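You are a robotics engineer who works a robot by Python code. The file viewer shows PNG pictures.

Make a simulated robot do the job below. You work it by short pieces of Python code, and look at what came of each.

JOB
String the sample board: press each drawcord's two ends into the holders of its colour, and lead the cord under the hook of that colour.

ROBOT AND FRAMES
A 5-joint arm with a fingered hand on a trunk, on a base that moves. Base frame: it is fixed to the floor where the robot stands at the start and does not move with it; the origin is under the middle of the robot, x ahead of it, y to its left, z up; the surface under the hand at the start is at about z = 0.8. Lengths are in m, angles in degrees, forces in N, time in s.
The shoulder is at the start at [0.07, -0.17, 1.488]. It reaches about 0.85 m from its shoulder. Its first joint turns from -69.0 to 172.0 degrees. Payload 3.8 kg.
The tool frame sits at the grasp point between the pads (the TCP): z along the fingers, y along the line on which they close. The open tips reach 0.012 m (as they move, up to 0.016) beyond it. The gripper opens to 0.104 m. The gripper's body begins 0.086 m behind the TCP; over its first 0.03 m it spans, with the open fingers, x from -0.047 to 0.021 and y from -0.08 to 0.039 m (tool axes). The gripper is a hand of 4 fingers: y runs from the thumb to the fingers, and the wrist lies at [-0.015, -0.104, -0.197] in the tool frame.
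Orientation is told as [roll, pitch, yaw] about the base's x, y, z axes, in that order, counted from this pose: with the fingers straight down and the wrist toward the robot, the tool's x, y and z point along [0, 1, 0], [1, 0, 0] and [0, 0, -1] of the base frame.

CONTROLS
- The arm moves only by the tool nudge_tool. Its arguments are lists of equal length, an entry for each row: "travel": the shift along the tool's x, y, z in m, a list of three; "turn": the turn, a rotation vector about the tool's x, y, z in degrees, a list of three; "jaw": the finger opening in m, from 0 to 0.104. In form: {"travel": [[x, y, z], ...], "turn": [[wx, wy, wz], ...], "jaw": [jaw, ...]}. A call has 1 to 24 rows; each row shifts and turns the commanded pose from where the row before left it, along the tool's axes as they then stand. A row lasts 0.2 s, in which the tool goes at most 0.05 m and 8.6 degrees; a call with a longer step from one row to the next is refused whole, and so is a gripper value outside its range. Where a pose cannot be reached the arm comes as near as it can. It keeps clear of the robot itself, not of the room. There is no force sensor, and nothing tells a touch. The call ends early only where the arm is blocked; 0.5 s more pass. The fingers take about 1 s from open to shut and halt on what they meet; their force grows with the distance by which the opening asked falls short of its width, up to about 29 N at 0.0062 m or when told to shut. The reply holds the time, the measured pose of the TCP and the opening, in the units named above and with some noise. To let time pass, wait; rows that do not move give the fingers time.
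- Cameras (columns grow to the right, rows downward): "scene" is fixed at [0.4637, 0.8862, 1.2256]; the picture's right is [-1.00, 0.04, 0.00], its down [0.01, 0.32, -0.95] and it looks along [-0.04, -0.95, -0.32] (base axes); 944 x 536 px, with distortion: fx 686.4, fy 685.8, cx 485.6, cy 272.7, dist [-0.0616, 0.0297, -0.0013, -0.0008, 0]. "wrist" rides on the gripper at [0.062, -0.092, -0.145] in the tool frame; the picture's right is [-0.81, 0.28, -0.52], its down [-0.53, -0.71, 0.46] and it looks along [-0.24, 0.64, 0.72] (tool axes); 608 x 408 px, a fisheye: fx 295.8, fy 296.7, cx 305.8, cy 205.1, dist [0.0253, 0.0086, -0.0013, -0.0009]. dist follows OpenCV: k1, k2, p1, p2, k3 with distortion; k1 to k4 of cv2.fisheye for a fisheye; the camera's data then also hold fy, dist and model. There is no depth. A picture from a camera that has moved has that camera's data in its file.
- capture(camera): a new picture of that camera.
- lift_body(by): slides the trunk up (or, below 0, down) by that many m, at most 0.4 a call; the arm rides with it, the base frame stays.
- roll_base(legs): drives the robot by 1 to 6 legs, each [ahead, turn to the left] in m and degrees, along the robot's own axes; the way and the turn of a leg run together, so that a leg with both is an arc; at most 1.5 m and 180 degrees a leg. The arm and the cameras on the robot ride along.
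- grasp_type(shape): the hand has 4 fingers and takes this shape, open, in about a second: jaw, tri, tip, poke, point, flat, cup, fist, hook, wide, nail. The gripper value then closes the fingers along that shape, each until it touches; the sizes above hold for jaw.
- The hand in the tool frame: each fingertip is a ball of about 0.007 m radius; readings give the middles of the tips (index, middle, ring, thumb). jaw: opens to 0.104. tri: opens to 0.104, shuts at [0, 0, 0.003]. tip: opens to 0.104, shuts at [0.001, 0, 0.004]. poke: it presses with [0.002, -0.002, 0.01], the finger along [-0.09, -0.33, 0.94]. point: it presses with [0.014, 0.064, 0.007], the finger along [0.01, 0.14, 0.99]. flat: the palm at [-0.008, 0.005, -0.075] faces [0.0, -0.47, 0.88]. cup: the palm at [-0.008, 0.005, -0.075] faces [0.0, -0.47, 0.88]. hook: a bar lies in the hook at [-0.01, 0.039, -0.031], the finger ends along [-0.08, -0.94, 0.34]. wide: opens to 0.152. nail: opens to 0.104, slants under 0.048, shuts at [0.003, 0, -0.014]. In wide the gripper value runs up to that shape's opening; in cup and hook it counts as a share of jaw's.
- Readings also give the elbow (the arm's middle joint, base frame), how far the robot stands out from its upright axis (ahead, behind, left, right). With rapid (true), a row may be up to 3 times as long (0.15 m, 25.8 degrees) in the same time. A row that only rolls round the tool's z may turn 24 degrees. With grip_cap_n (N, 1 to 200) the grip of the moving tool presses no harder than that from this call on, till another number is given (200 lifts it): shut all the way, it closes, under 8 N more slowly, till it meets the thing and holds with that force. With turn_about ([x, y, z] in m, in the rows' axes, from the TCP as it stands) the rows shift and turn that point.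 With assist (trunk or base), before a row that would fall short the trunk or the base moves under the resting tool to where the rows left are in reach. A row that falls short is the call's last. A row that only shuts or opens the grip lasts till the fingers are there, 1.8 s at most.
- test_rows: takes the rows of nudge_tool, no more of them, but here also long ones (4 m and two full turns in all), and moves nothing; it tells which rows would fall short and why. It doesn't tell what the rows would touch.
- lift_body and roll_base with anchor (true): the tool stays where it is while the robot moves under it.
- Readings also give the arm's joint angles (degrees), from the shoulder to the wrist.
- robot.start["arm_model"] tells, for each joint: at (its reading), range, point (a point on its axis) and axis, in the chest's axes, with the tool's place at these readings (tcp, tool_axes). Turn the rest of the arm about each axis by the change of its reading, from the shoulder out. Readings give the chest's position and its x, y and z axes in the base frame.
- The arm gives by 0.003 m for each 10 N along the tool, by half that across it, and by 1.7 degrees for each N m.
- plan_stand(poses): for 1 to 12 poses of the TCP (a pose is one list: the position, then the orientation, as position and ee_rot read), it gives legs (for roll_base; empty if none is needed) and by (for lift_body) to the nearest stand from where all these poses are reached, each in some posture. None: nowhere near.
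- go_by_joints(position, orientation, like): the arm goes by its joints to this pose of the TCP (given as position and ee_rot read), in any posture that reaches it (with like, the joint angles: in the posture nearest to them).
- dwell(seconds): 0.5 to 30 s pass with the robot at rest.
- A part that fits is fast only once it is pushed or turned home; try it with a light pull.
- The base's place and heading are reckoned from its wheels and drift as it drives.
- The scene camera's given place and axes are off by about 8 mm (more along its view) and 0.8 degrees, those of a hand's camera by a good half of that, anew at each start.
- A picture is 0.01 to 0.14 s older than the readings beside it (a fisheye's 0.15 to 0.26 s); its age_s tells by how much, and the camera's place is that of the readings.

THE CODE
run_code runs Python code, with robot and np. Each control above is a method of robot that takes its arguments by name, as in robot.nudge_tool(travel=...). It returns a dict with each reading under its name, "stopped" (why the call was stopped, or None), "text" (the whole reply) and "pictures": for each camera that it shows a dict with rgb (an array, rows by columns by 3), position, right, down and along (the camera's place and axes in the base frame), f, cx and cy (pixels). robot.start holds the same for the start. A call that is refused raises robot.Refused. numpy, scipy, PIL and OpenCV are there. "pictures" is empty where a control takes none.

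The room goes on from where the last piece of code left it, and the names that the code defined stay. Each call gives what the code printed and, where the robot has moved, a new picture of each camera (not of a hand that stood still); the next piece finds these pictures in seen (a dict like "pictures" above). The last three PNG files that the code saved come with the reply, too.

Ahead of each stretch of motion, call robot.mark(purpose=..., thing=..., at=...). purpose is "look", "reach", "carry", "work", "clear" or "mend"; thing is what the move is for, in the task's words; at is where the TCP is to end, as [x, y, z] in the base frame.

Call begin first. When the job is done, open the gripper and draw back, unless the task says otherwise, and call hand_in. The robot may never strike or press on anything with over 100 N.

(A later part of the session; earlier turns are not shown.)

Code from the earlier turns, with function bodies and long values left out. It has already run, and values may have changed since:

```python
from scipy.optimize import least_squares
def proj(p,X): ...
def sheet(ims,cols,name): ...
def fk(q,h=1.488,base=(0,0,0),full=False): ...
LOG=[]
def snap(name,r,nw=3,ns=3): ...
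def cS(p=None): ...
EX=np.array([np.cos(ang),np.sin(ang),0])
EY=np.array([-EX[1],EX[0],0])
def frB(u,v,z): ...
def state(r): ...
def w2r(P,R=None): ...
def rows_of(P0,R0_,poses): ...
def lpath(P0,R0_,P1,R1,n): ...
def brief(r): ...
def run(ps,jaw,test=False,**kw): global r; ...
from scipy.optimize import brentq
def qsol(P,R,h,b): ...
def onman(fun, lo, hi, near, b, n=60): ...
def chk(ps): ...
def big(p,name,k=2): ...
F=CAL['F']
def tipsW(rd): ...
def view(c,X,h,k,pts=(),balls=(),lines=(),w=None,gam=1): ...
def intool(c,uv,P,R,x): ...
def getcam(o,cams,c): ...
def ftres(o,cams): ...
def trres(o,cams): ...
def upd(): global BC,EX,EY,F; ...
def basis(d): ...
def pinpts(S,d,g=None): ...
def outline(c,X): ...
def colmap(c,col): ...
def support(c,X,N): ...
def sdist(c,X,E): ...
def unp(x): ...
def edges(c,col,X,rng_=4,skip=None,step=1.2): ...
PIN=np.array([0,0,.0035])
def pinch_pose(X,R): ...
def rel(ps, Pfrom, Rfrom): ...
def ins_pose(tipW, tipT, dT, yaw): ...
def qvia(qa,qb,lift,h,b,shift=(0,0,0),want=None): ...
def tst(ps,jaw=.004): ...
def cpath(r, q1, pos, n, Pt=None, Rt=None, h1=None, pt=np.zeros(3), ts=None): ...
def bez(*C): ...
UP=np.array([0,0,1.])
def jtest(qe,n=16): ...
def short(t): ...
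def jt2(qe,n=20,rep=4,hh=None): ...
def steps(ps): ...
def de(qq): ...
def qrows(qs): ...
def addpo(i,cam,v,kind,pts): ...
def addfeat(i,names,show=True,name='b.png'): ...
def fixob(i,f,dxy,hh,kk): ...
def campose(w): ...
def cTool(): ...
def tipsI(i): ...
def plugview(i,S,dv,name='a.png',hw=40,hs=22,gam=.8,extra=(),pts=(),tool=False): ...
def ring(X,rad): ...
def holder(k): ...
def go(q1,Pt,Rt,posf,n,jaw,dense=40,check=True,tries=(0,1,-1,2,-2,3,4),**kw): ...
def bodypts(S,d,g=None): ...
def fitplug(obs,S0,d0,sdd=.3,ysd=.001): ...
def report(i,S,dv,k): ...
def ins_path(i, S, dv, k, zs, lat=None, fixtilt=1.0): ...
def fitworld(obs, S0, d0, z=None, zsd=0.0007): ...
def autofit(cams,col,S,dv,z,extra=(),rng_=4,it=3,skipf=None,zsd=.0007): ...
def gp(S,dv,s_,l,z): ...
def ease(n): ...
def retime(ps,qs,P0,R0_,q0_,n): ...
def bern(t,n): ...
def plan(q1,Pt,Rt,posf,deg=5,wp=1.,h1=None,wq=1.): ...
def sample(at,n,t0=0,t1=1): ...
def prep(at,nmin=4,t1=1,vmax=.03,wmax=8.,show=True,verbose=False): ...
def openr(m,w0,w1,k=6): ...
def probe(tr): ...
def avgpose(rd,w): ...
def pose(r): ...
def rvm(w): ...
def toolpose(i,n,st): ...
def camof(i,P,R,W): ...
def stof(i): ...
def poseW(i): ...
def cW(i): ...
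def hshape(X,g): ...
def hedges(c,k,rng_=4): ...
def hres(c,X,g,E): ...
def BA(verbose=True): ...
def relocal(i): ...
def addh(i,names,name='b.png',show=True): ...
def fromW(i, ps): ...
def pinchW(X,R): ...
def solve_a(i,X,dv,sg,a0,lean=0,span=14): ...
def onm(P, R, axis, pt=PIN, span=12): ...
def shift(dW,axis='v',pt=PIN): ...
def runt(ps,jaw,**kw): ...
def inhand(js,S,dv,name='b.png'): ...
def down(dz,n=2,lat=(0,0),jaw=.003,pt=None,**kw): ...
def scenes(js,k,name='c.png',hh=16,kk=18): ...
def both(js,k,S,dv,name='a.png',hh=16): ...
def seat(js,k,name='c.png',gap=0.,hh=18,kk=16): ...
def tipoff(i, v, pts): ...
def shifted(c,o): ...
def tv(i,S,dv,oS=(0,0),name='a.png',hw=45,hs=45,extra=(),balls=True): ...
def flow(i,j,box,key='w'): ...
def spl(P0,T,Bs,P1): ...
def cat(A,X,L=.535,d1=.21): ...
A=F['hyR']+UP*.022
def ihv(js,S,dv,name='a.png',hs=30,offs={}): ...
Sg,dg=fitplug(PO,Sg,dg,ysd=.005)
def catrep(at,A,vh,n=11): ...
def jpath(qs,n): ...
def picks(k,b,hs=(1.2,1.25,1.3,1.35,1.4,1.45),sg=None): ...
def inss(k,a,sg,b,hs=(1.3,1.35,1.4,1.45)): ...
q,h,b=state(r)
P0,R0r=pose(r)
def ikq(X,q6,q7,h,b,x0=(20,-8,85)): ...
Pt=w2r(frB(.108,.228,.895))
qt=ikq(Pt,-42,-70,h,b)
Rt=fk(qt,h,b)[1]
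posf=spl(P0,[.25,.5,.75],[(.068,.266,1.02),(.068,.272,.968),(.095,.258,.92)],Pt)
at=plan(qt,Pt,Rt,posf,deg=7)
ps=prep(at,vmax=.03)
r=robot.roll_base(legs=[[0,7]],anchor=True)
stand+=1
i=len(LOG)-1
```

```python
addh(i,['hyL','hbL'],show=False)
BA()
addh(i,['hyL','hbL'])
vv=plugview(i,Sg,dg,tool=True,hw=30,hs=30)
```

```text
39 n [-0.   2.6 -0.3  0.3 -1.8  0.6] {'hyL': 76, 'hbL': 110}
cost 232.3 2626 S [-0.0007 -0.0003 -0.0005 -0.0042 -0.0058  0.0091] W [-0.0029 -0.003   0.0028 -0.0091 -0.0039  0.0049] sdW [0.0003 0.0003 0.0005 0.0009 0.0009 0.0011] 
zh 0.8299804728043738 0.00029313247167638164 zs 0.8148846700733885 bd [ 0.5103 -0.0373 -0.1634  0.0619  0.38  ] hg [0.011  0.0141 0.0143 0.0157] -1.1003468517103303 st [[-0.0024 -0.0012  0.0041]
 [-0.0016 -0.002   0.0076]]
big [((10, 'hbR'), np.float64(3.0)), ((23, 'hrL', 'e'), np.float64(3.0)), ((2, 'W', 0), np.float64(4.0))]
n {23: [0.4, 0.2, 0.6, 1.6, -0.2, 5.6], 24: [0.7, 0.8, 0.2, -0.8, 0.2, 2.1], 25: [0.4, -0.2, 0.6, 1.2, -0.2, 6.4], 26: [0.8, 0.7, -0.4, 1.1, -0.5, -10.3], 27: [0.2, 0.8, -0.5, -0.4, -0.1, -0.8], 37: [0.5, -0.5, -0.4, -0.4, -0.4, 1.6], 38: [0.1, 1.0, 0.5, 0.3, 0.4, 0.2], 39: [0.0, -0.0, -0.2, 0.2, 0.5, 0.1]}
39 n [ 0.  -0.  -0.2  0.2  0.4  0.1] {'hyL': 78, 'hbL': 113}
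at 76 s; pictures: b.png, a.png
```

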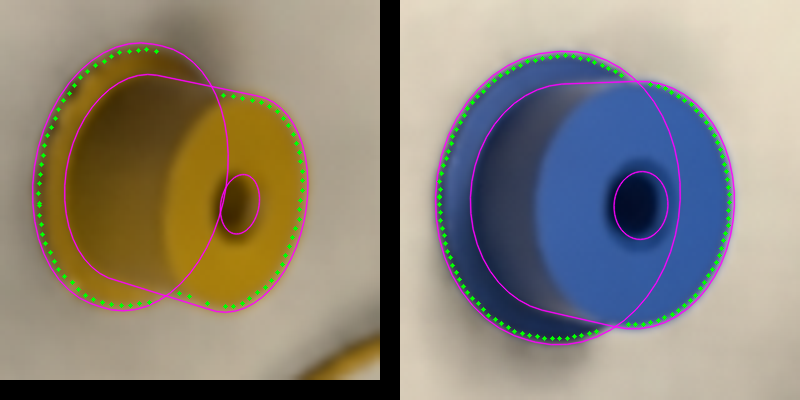

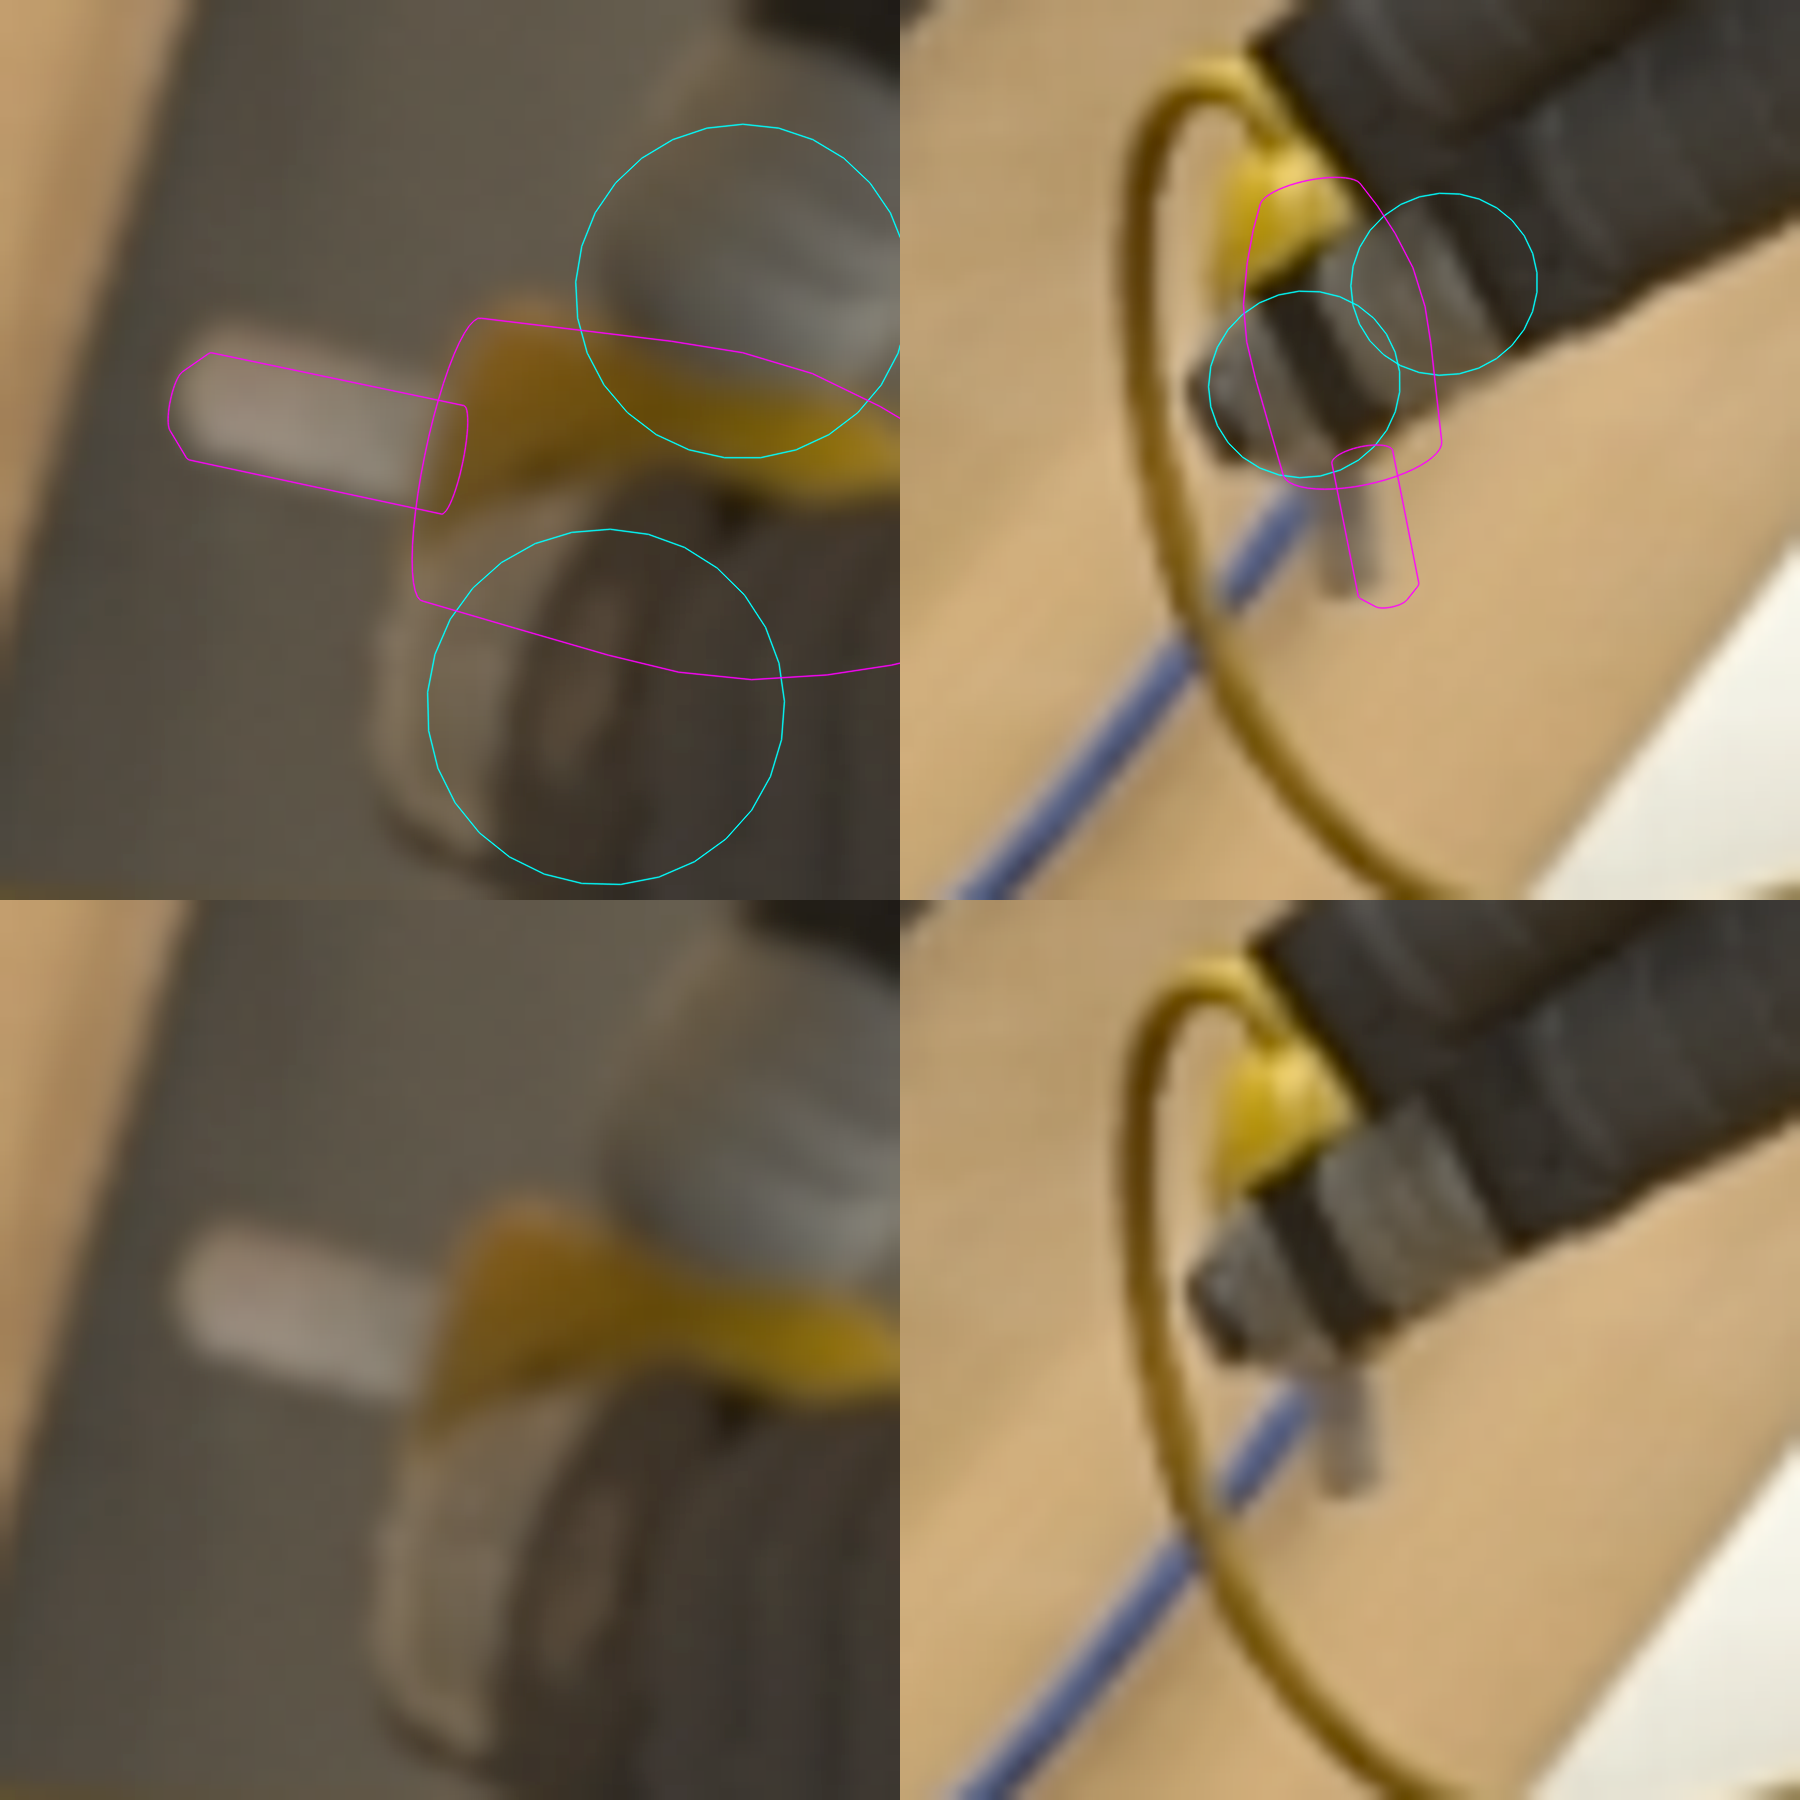

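```python
PO=[]
addpo(i,'W',vv[0],'tip',[(176,382)]);addpo(i,'W',vv[0],'pin',[(230,394),(310,412),(390,432)]);addpo(i,'W',vv[0],'sh',[(452,446)])
addpo(i,'S',vv[1],'tip',[(452,590)]);addpo(i,'S',vv[1],'pin',[(442,500),(447,540),(451,575)]);addpo(i,'S',vv[1],'tail',[(378,168)]);addpo(i,'S',vv[1],'edge',[(311,285),(315,240),(325,195)])
Sg,dg=fitplug(PO,Sg,dg,ysd=.005)
ihv([i],Sg,dg)
q,h,b=state(r);P0,R0r=pose(r);tip=Sg+dg*.012
def hover(i,k,z,y0,lat=(0,0)):
    q,h,b=state(r);Pv,Rv=w2r(*poseW(i));e0=qsol(*pose(r),h,b)[0];tip=Sg+dg*.012
    fun=lambda y:rel([ins_pose(F['h'+k]+UP*z+lat[0]*EX+lat[1]*EY,tip,dg,y)],Pv,Rv)[0]
    y=brentq(lambda y:qsol(*fun(y),h,b)[0]-e0,y0-20,y0+20);P,R=fun(y);return y,P,R,qsol(P,R,h,b)[1]
y,Pt,Rt,qt=hover(i,'yL',.008,-10);print(y,qt.round(1))
at=plan(qt,Pt,Rt,bez(P0,(P0+Pt)/2+UP*.012,Pt))
ps=prep(at,vmax=.02)
```

```text
S [ 0.0072 -0.0011  0.013 ] d [ 0.8373 -0.0032  0.5467] a 56.9 tip [ 0.0172 -0.0012  0.0196] sd [0.2 0.3 0.4] pinch 11.3 axis off [-2.2 -1.1  3.4] cost 12.4 off [0.3 1.6]
-9.935103844692017 [  2.5  -1.4  97.9 -36.2 -70. ]
rows 6 (np.float64(0.0187), np.float64(2.28)) q range [  3.  -1.  91. -43. -70.] [ 14.  -0.  98. -36. -62.]
max u [ 0.031  0.08   0.108  0.103  0.098  0.076  0.062 -0.056 -0.049  0.111] 
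min z [0.903 0.876 0.862 0.862 0.884 0.935 0.952 0.89  0.983 0.905]
at 76 s; pictures: scene, wrist, a.png
```

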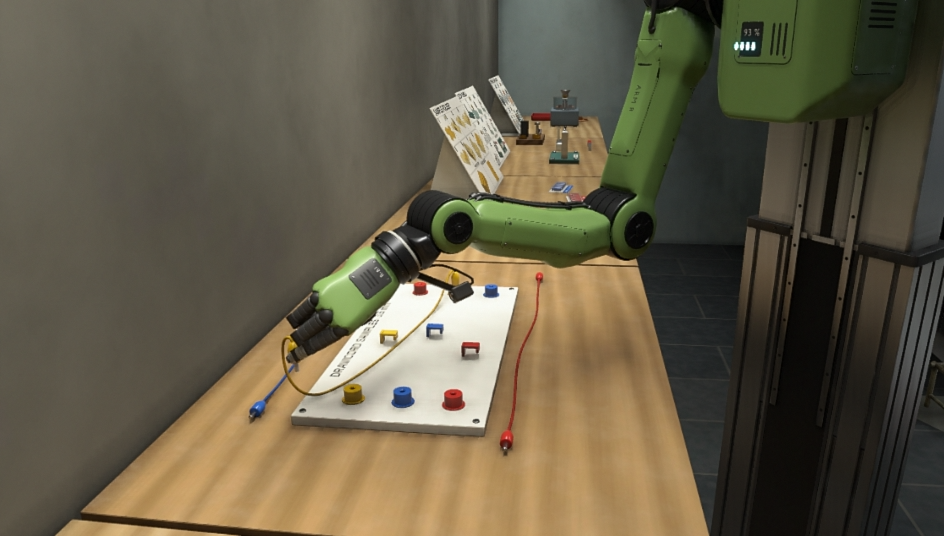

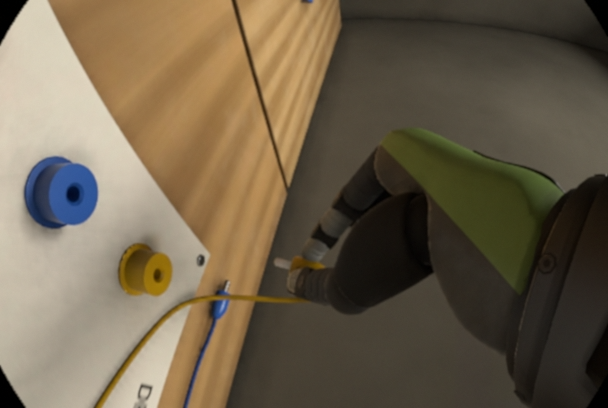

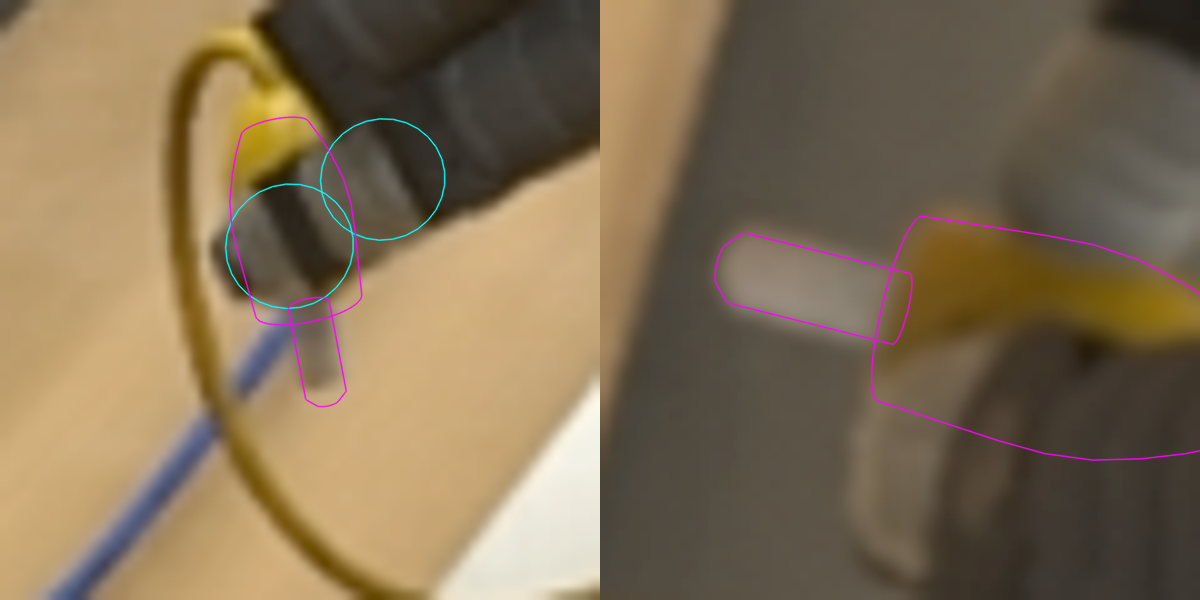

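```python
run(ps,.003)
snap('hover hyL',r);i=len(LOG)-1
addh(i,['hyL','hbL'],show=False)
def hv(i,k,S,dv,name='a.png',hw=36,hs=26):
    X=F['h'+k];P,R=poseW(i);Sw,dw=P+R@S,R@dv;o=[];raw=[]
    for c,h_ in ((cW(i),hw),(cS(LOG[i]['s']),hs)):
        o.append(view(c,X+UP*.010,h_,450//h_,gam=.7,lines=[outline(c,bodypts(Sw,dw)),outline(c,pinpts(Sw,dw)),ring(X,.011),ring(X,.003),[X,X+UP*.04]]));raw.append(view(c,X+UP*.010,h_,450//h_,gam=.7))
    sheet(o+raw,2,name);report(i,S,dv,k);return o
vv=hv(i,'yL',Sg,dg)
```

```text
t 77.6 stopped None P [0.598  0.1399 0.8642] B [0.0546 0.1912 0.8642] e [-56.8, -0.2, 79.4] w 0.0067 q [  2.5  -1.5  98.  -36.4 -70. ] h 1.299
["joints allow a turn about the tool's z of: [0.0, 0.0]"]
  err mm [-0.2  0.1  0.8] deg [ 0.06  0.1  -0.06]
40 n [-1.3 -1.4  0.6 -0.3  0.3  0.9] {'hyL': 39, 'hbL': 77}
tip-hole (u,v,z) mm [-1.4 -1.6  9.7] tilt deg [-0.1  0. ]
at 78 s; pictures: scene, wrist, a.png
```

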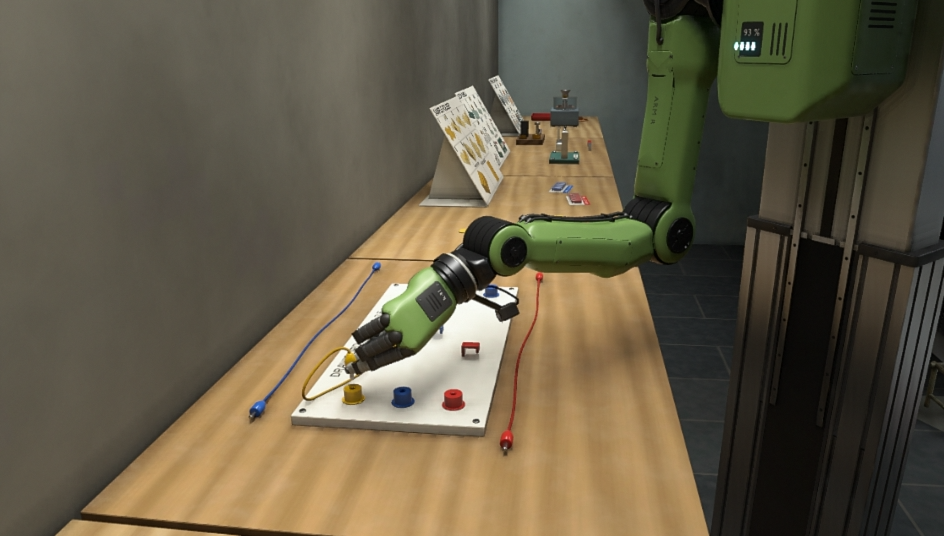

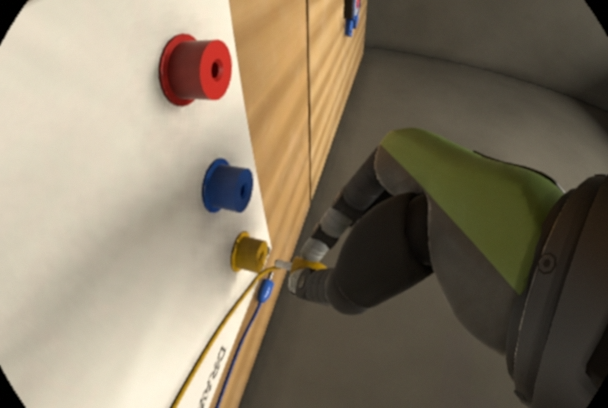

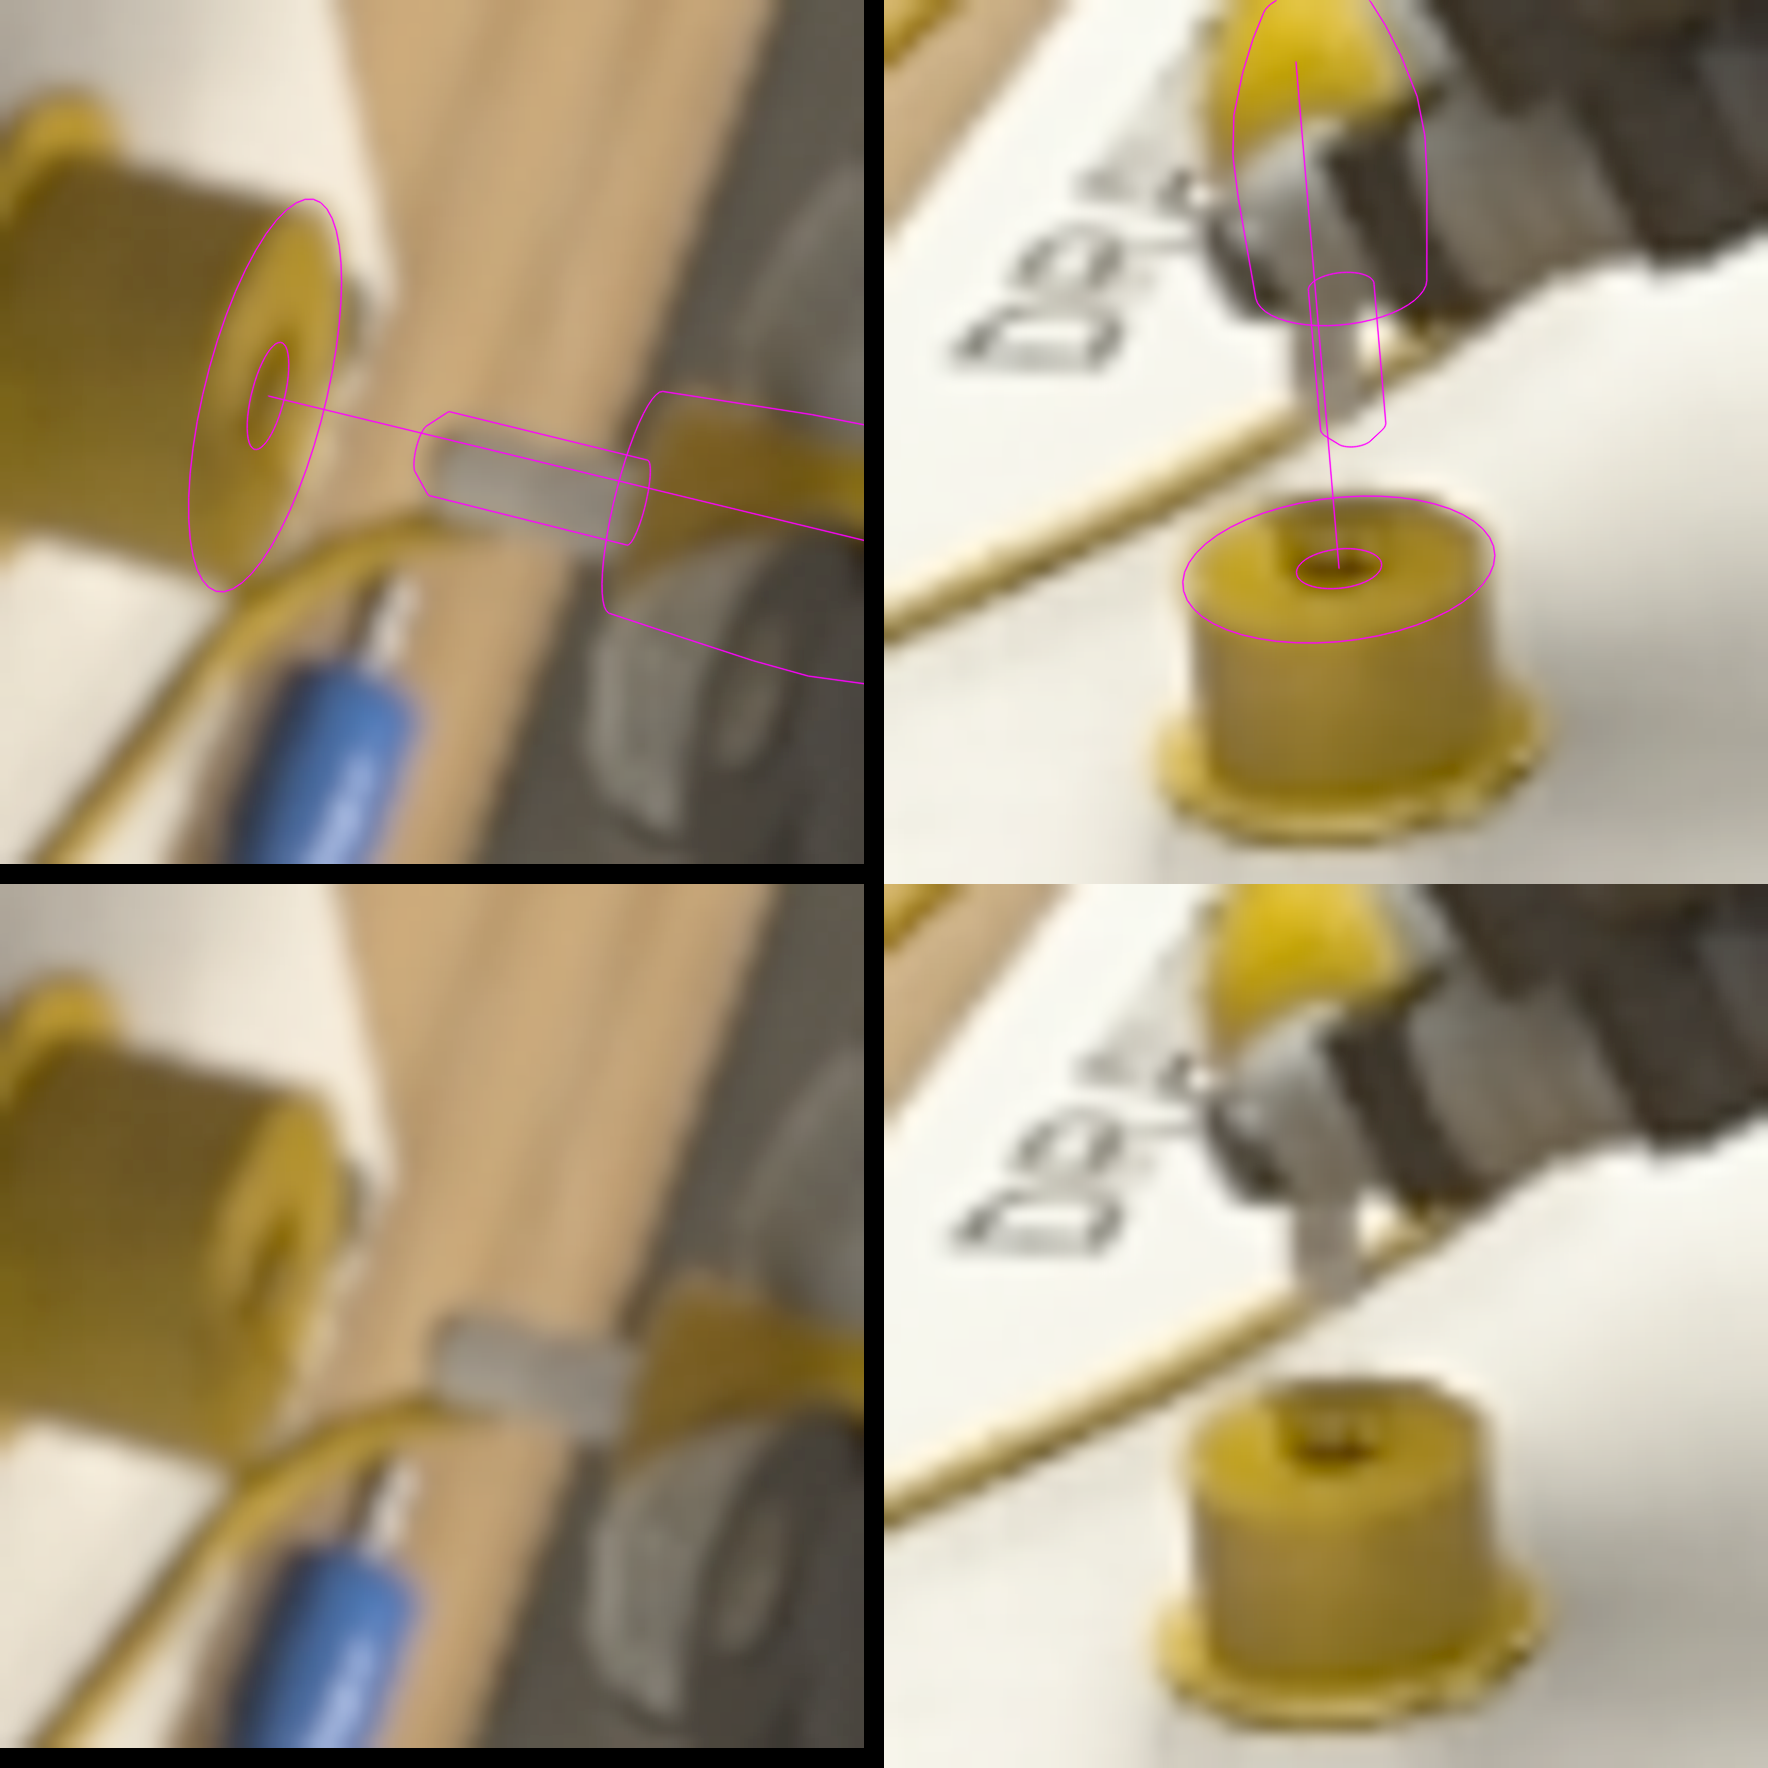

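```python
def fitpin(i,k,vv,W,S_,S0,d0,hW=None,hS=None,sdd=.06):
    # W,S_: dicts kind->points in the views vv[0], vv[1]; hW,hS: the hole's centre as seen; gives the plug in the tool frame of snapshot i
    X=F['h'+k];P,R=poseW(i);cams=[cW(i),cS(LOG[i]['s'])]
    for n,hp in enumerate((hW,hS)):
        if hp is not None:cams[n]=shifted(cams[n],vv[n].inv(*hp)-proj(cams[n],X))
    Sw,dw=P+R@S0,R@d0;e1,e2=basis(dw)
    def un(x):d=dw+x[3]*e1+x[4]*e2;return x[:3],d/np.linalg.norm(d)
    def f(x):
        S,d=un(x);out=[]
        for c,v_,D,sd in zip(cams,vv,(W,S_),(.4,.3)):
            for kind,pts in D.items():
                U=np.array([v_.inv(*p) for p in pts])
                a_,b_=proj(c,[S,S+d*.012]);t=(b_-a_)/np.linalg.norm(b_-a_);n=np.array([t[1],-t[0]])
                if kind=='pin':out+=list((U-a_)@n/sd)
                elif kind=='edge':out+=list(sdist(c,bodypts(S,d),U)/sd/2)
                else:
                    e=U-proj(c,S+d*{'tip':.0117,'sh':0,'tail':-.022}[kind]);out+=list(e@n/sd/(2 if kind=='tail' else 1))+list(e@t/sd/(5 if kind=='tail' else 2))
        return np.r_[out,x[3:5]/sdd]
    s=least_squares(f,np.r_[Sw,0,0],x_scale=[1e-3]*3+[.05]*2,loss='soft_l1');S,d=un(s.x);S,d=R.T@(S-P),R.T@d
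    t=(PIN-S)@d;print('cost',round(s.cost,1),'S',S,'d',d,'pinch s',round(-t*1e3,1),'axis off',((S+d*t-PIN)*1e3).round(1));report(i,S,d,k);return S,d
Sg,dg=fitpin(i,'yL',vv,{'tip':[(432,468)],'pin':[(470,480),(540,498),(600,514)],'sh':[(644,524)]},{'tip':[(444,412)],'pin':[(440,340),(442,380)],'edge':[(322,130),(322,80),(330,30),(505,30)]},Sg,dg,hW=(270,399),hS=(453,566))
```

```text
cost 3.0 S [ 0.0059 -0.0013  0.0143] d [0.8458 0.0053 0.5334] pinch s 10.7 axis off [-3.2 -1.3  5. ]
tip-hole (u,v,z) mm [ 0.1 -1.6 10.1] tilt deg [-1.   0.5]
at 78 s; pictures: none, as the robot has not moved
```

```python
ps=ins_path(i,Sg,dg,'yL',[.006,.001],lat=[1,1])
runt(ps,.003)
snap('mouth hyL',r);i=len(LOG)-1
addh(i,['hyL','hbL'],show=False)
vv=hv(i,'yL',Sg,dg)
```

```text
t 78.7 stopped None P [0.5976 0.142  0.8541] B [0.0539 0.1932 0.8541] e [-57.7, 0.1, 80.0] w 0.0067 q [  2.4  -1.8  95.9 -33.5 -71.3] h 1.299
["joints allow a turn about the tool's z of: [0.0, 0.0]"]
  err mm [-0.1  0.2 -0.8] deg [ 0.15 -0.01 -0.03]
41 n [-0.9 -1.4  1.8 -0.3 -0.2  1.4] {'hyL': 26, 'hbL': 49}
tip-hole (u,v,z) mm [0.3 0.3 1.4] tilt deg [0.  0.2]
at 79 s; pictures: scene, wrist, a.png
```

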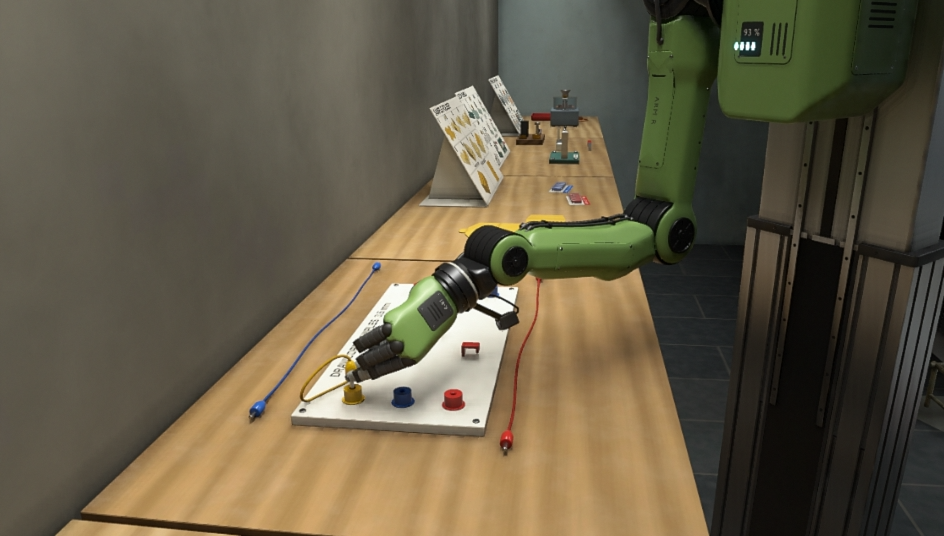

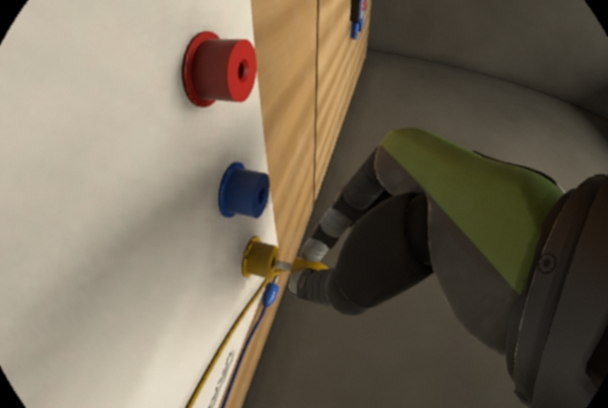

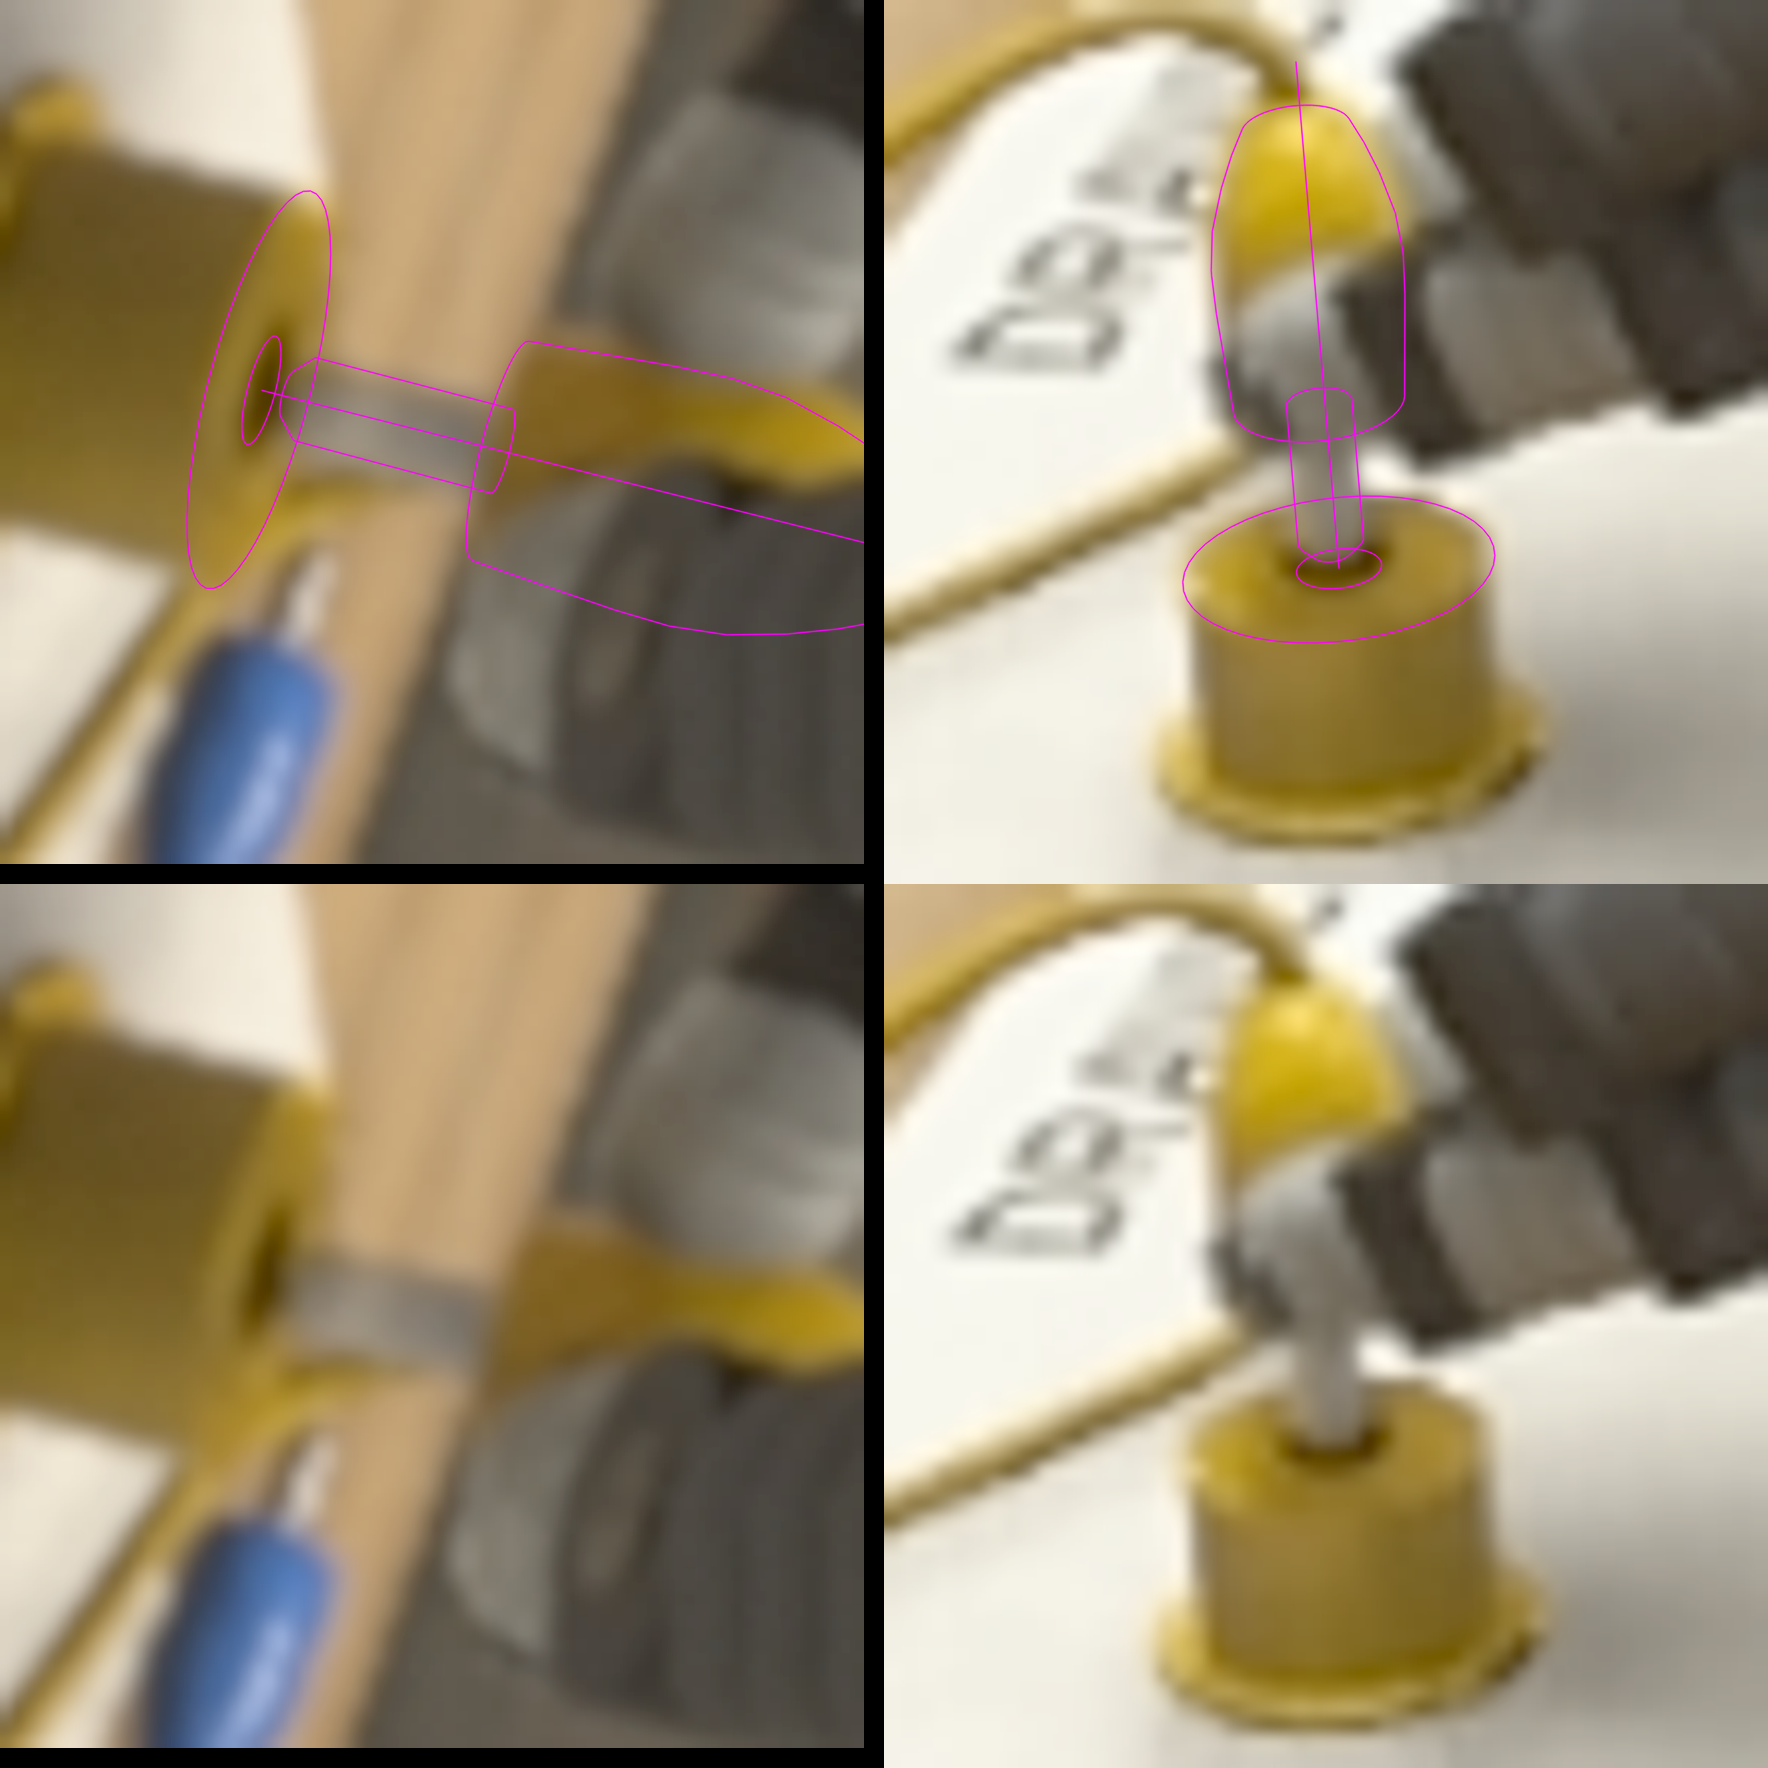

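```python
robot.mark(purpose='work',thing='yellow drawcord left end: press into yellow holder',at=[0.600,0.142,0.842])
down(.0078,3)
snap('in hyL',r);i=len(LOG)-1
addh(i,['hyL','hbL'],show=False)
vv=hv(i,'yL',Sg,dg)
```

```text
turns [-0. -0. -0.]
t 79.8 stopped None P [0.597  0.141  0.8485] B [0.0534 0.1921 0.8485] e [-58.0, -0.1, 80.1] w 0.0061 q [  2.4  -1.7  94.6 -32.  -71.3] h 1.2987
["joints allow a turn about the tool's z of: [0.0, 0.0]"]
  err mm [-0.6 -0.9  2.2] deg [ 0.09 -0.27  0.06]
42 n [-0.  -0.3  1.1  0.3  0.8  1.2] {'hyL': 22, 'hbL': 26}
tip-hole (u,v,z) mm [ 0.5  0.6 -4.9] tilt deg [0.2 0.3]
at 80 s; pictures: scene, wrist, a.png
```

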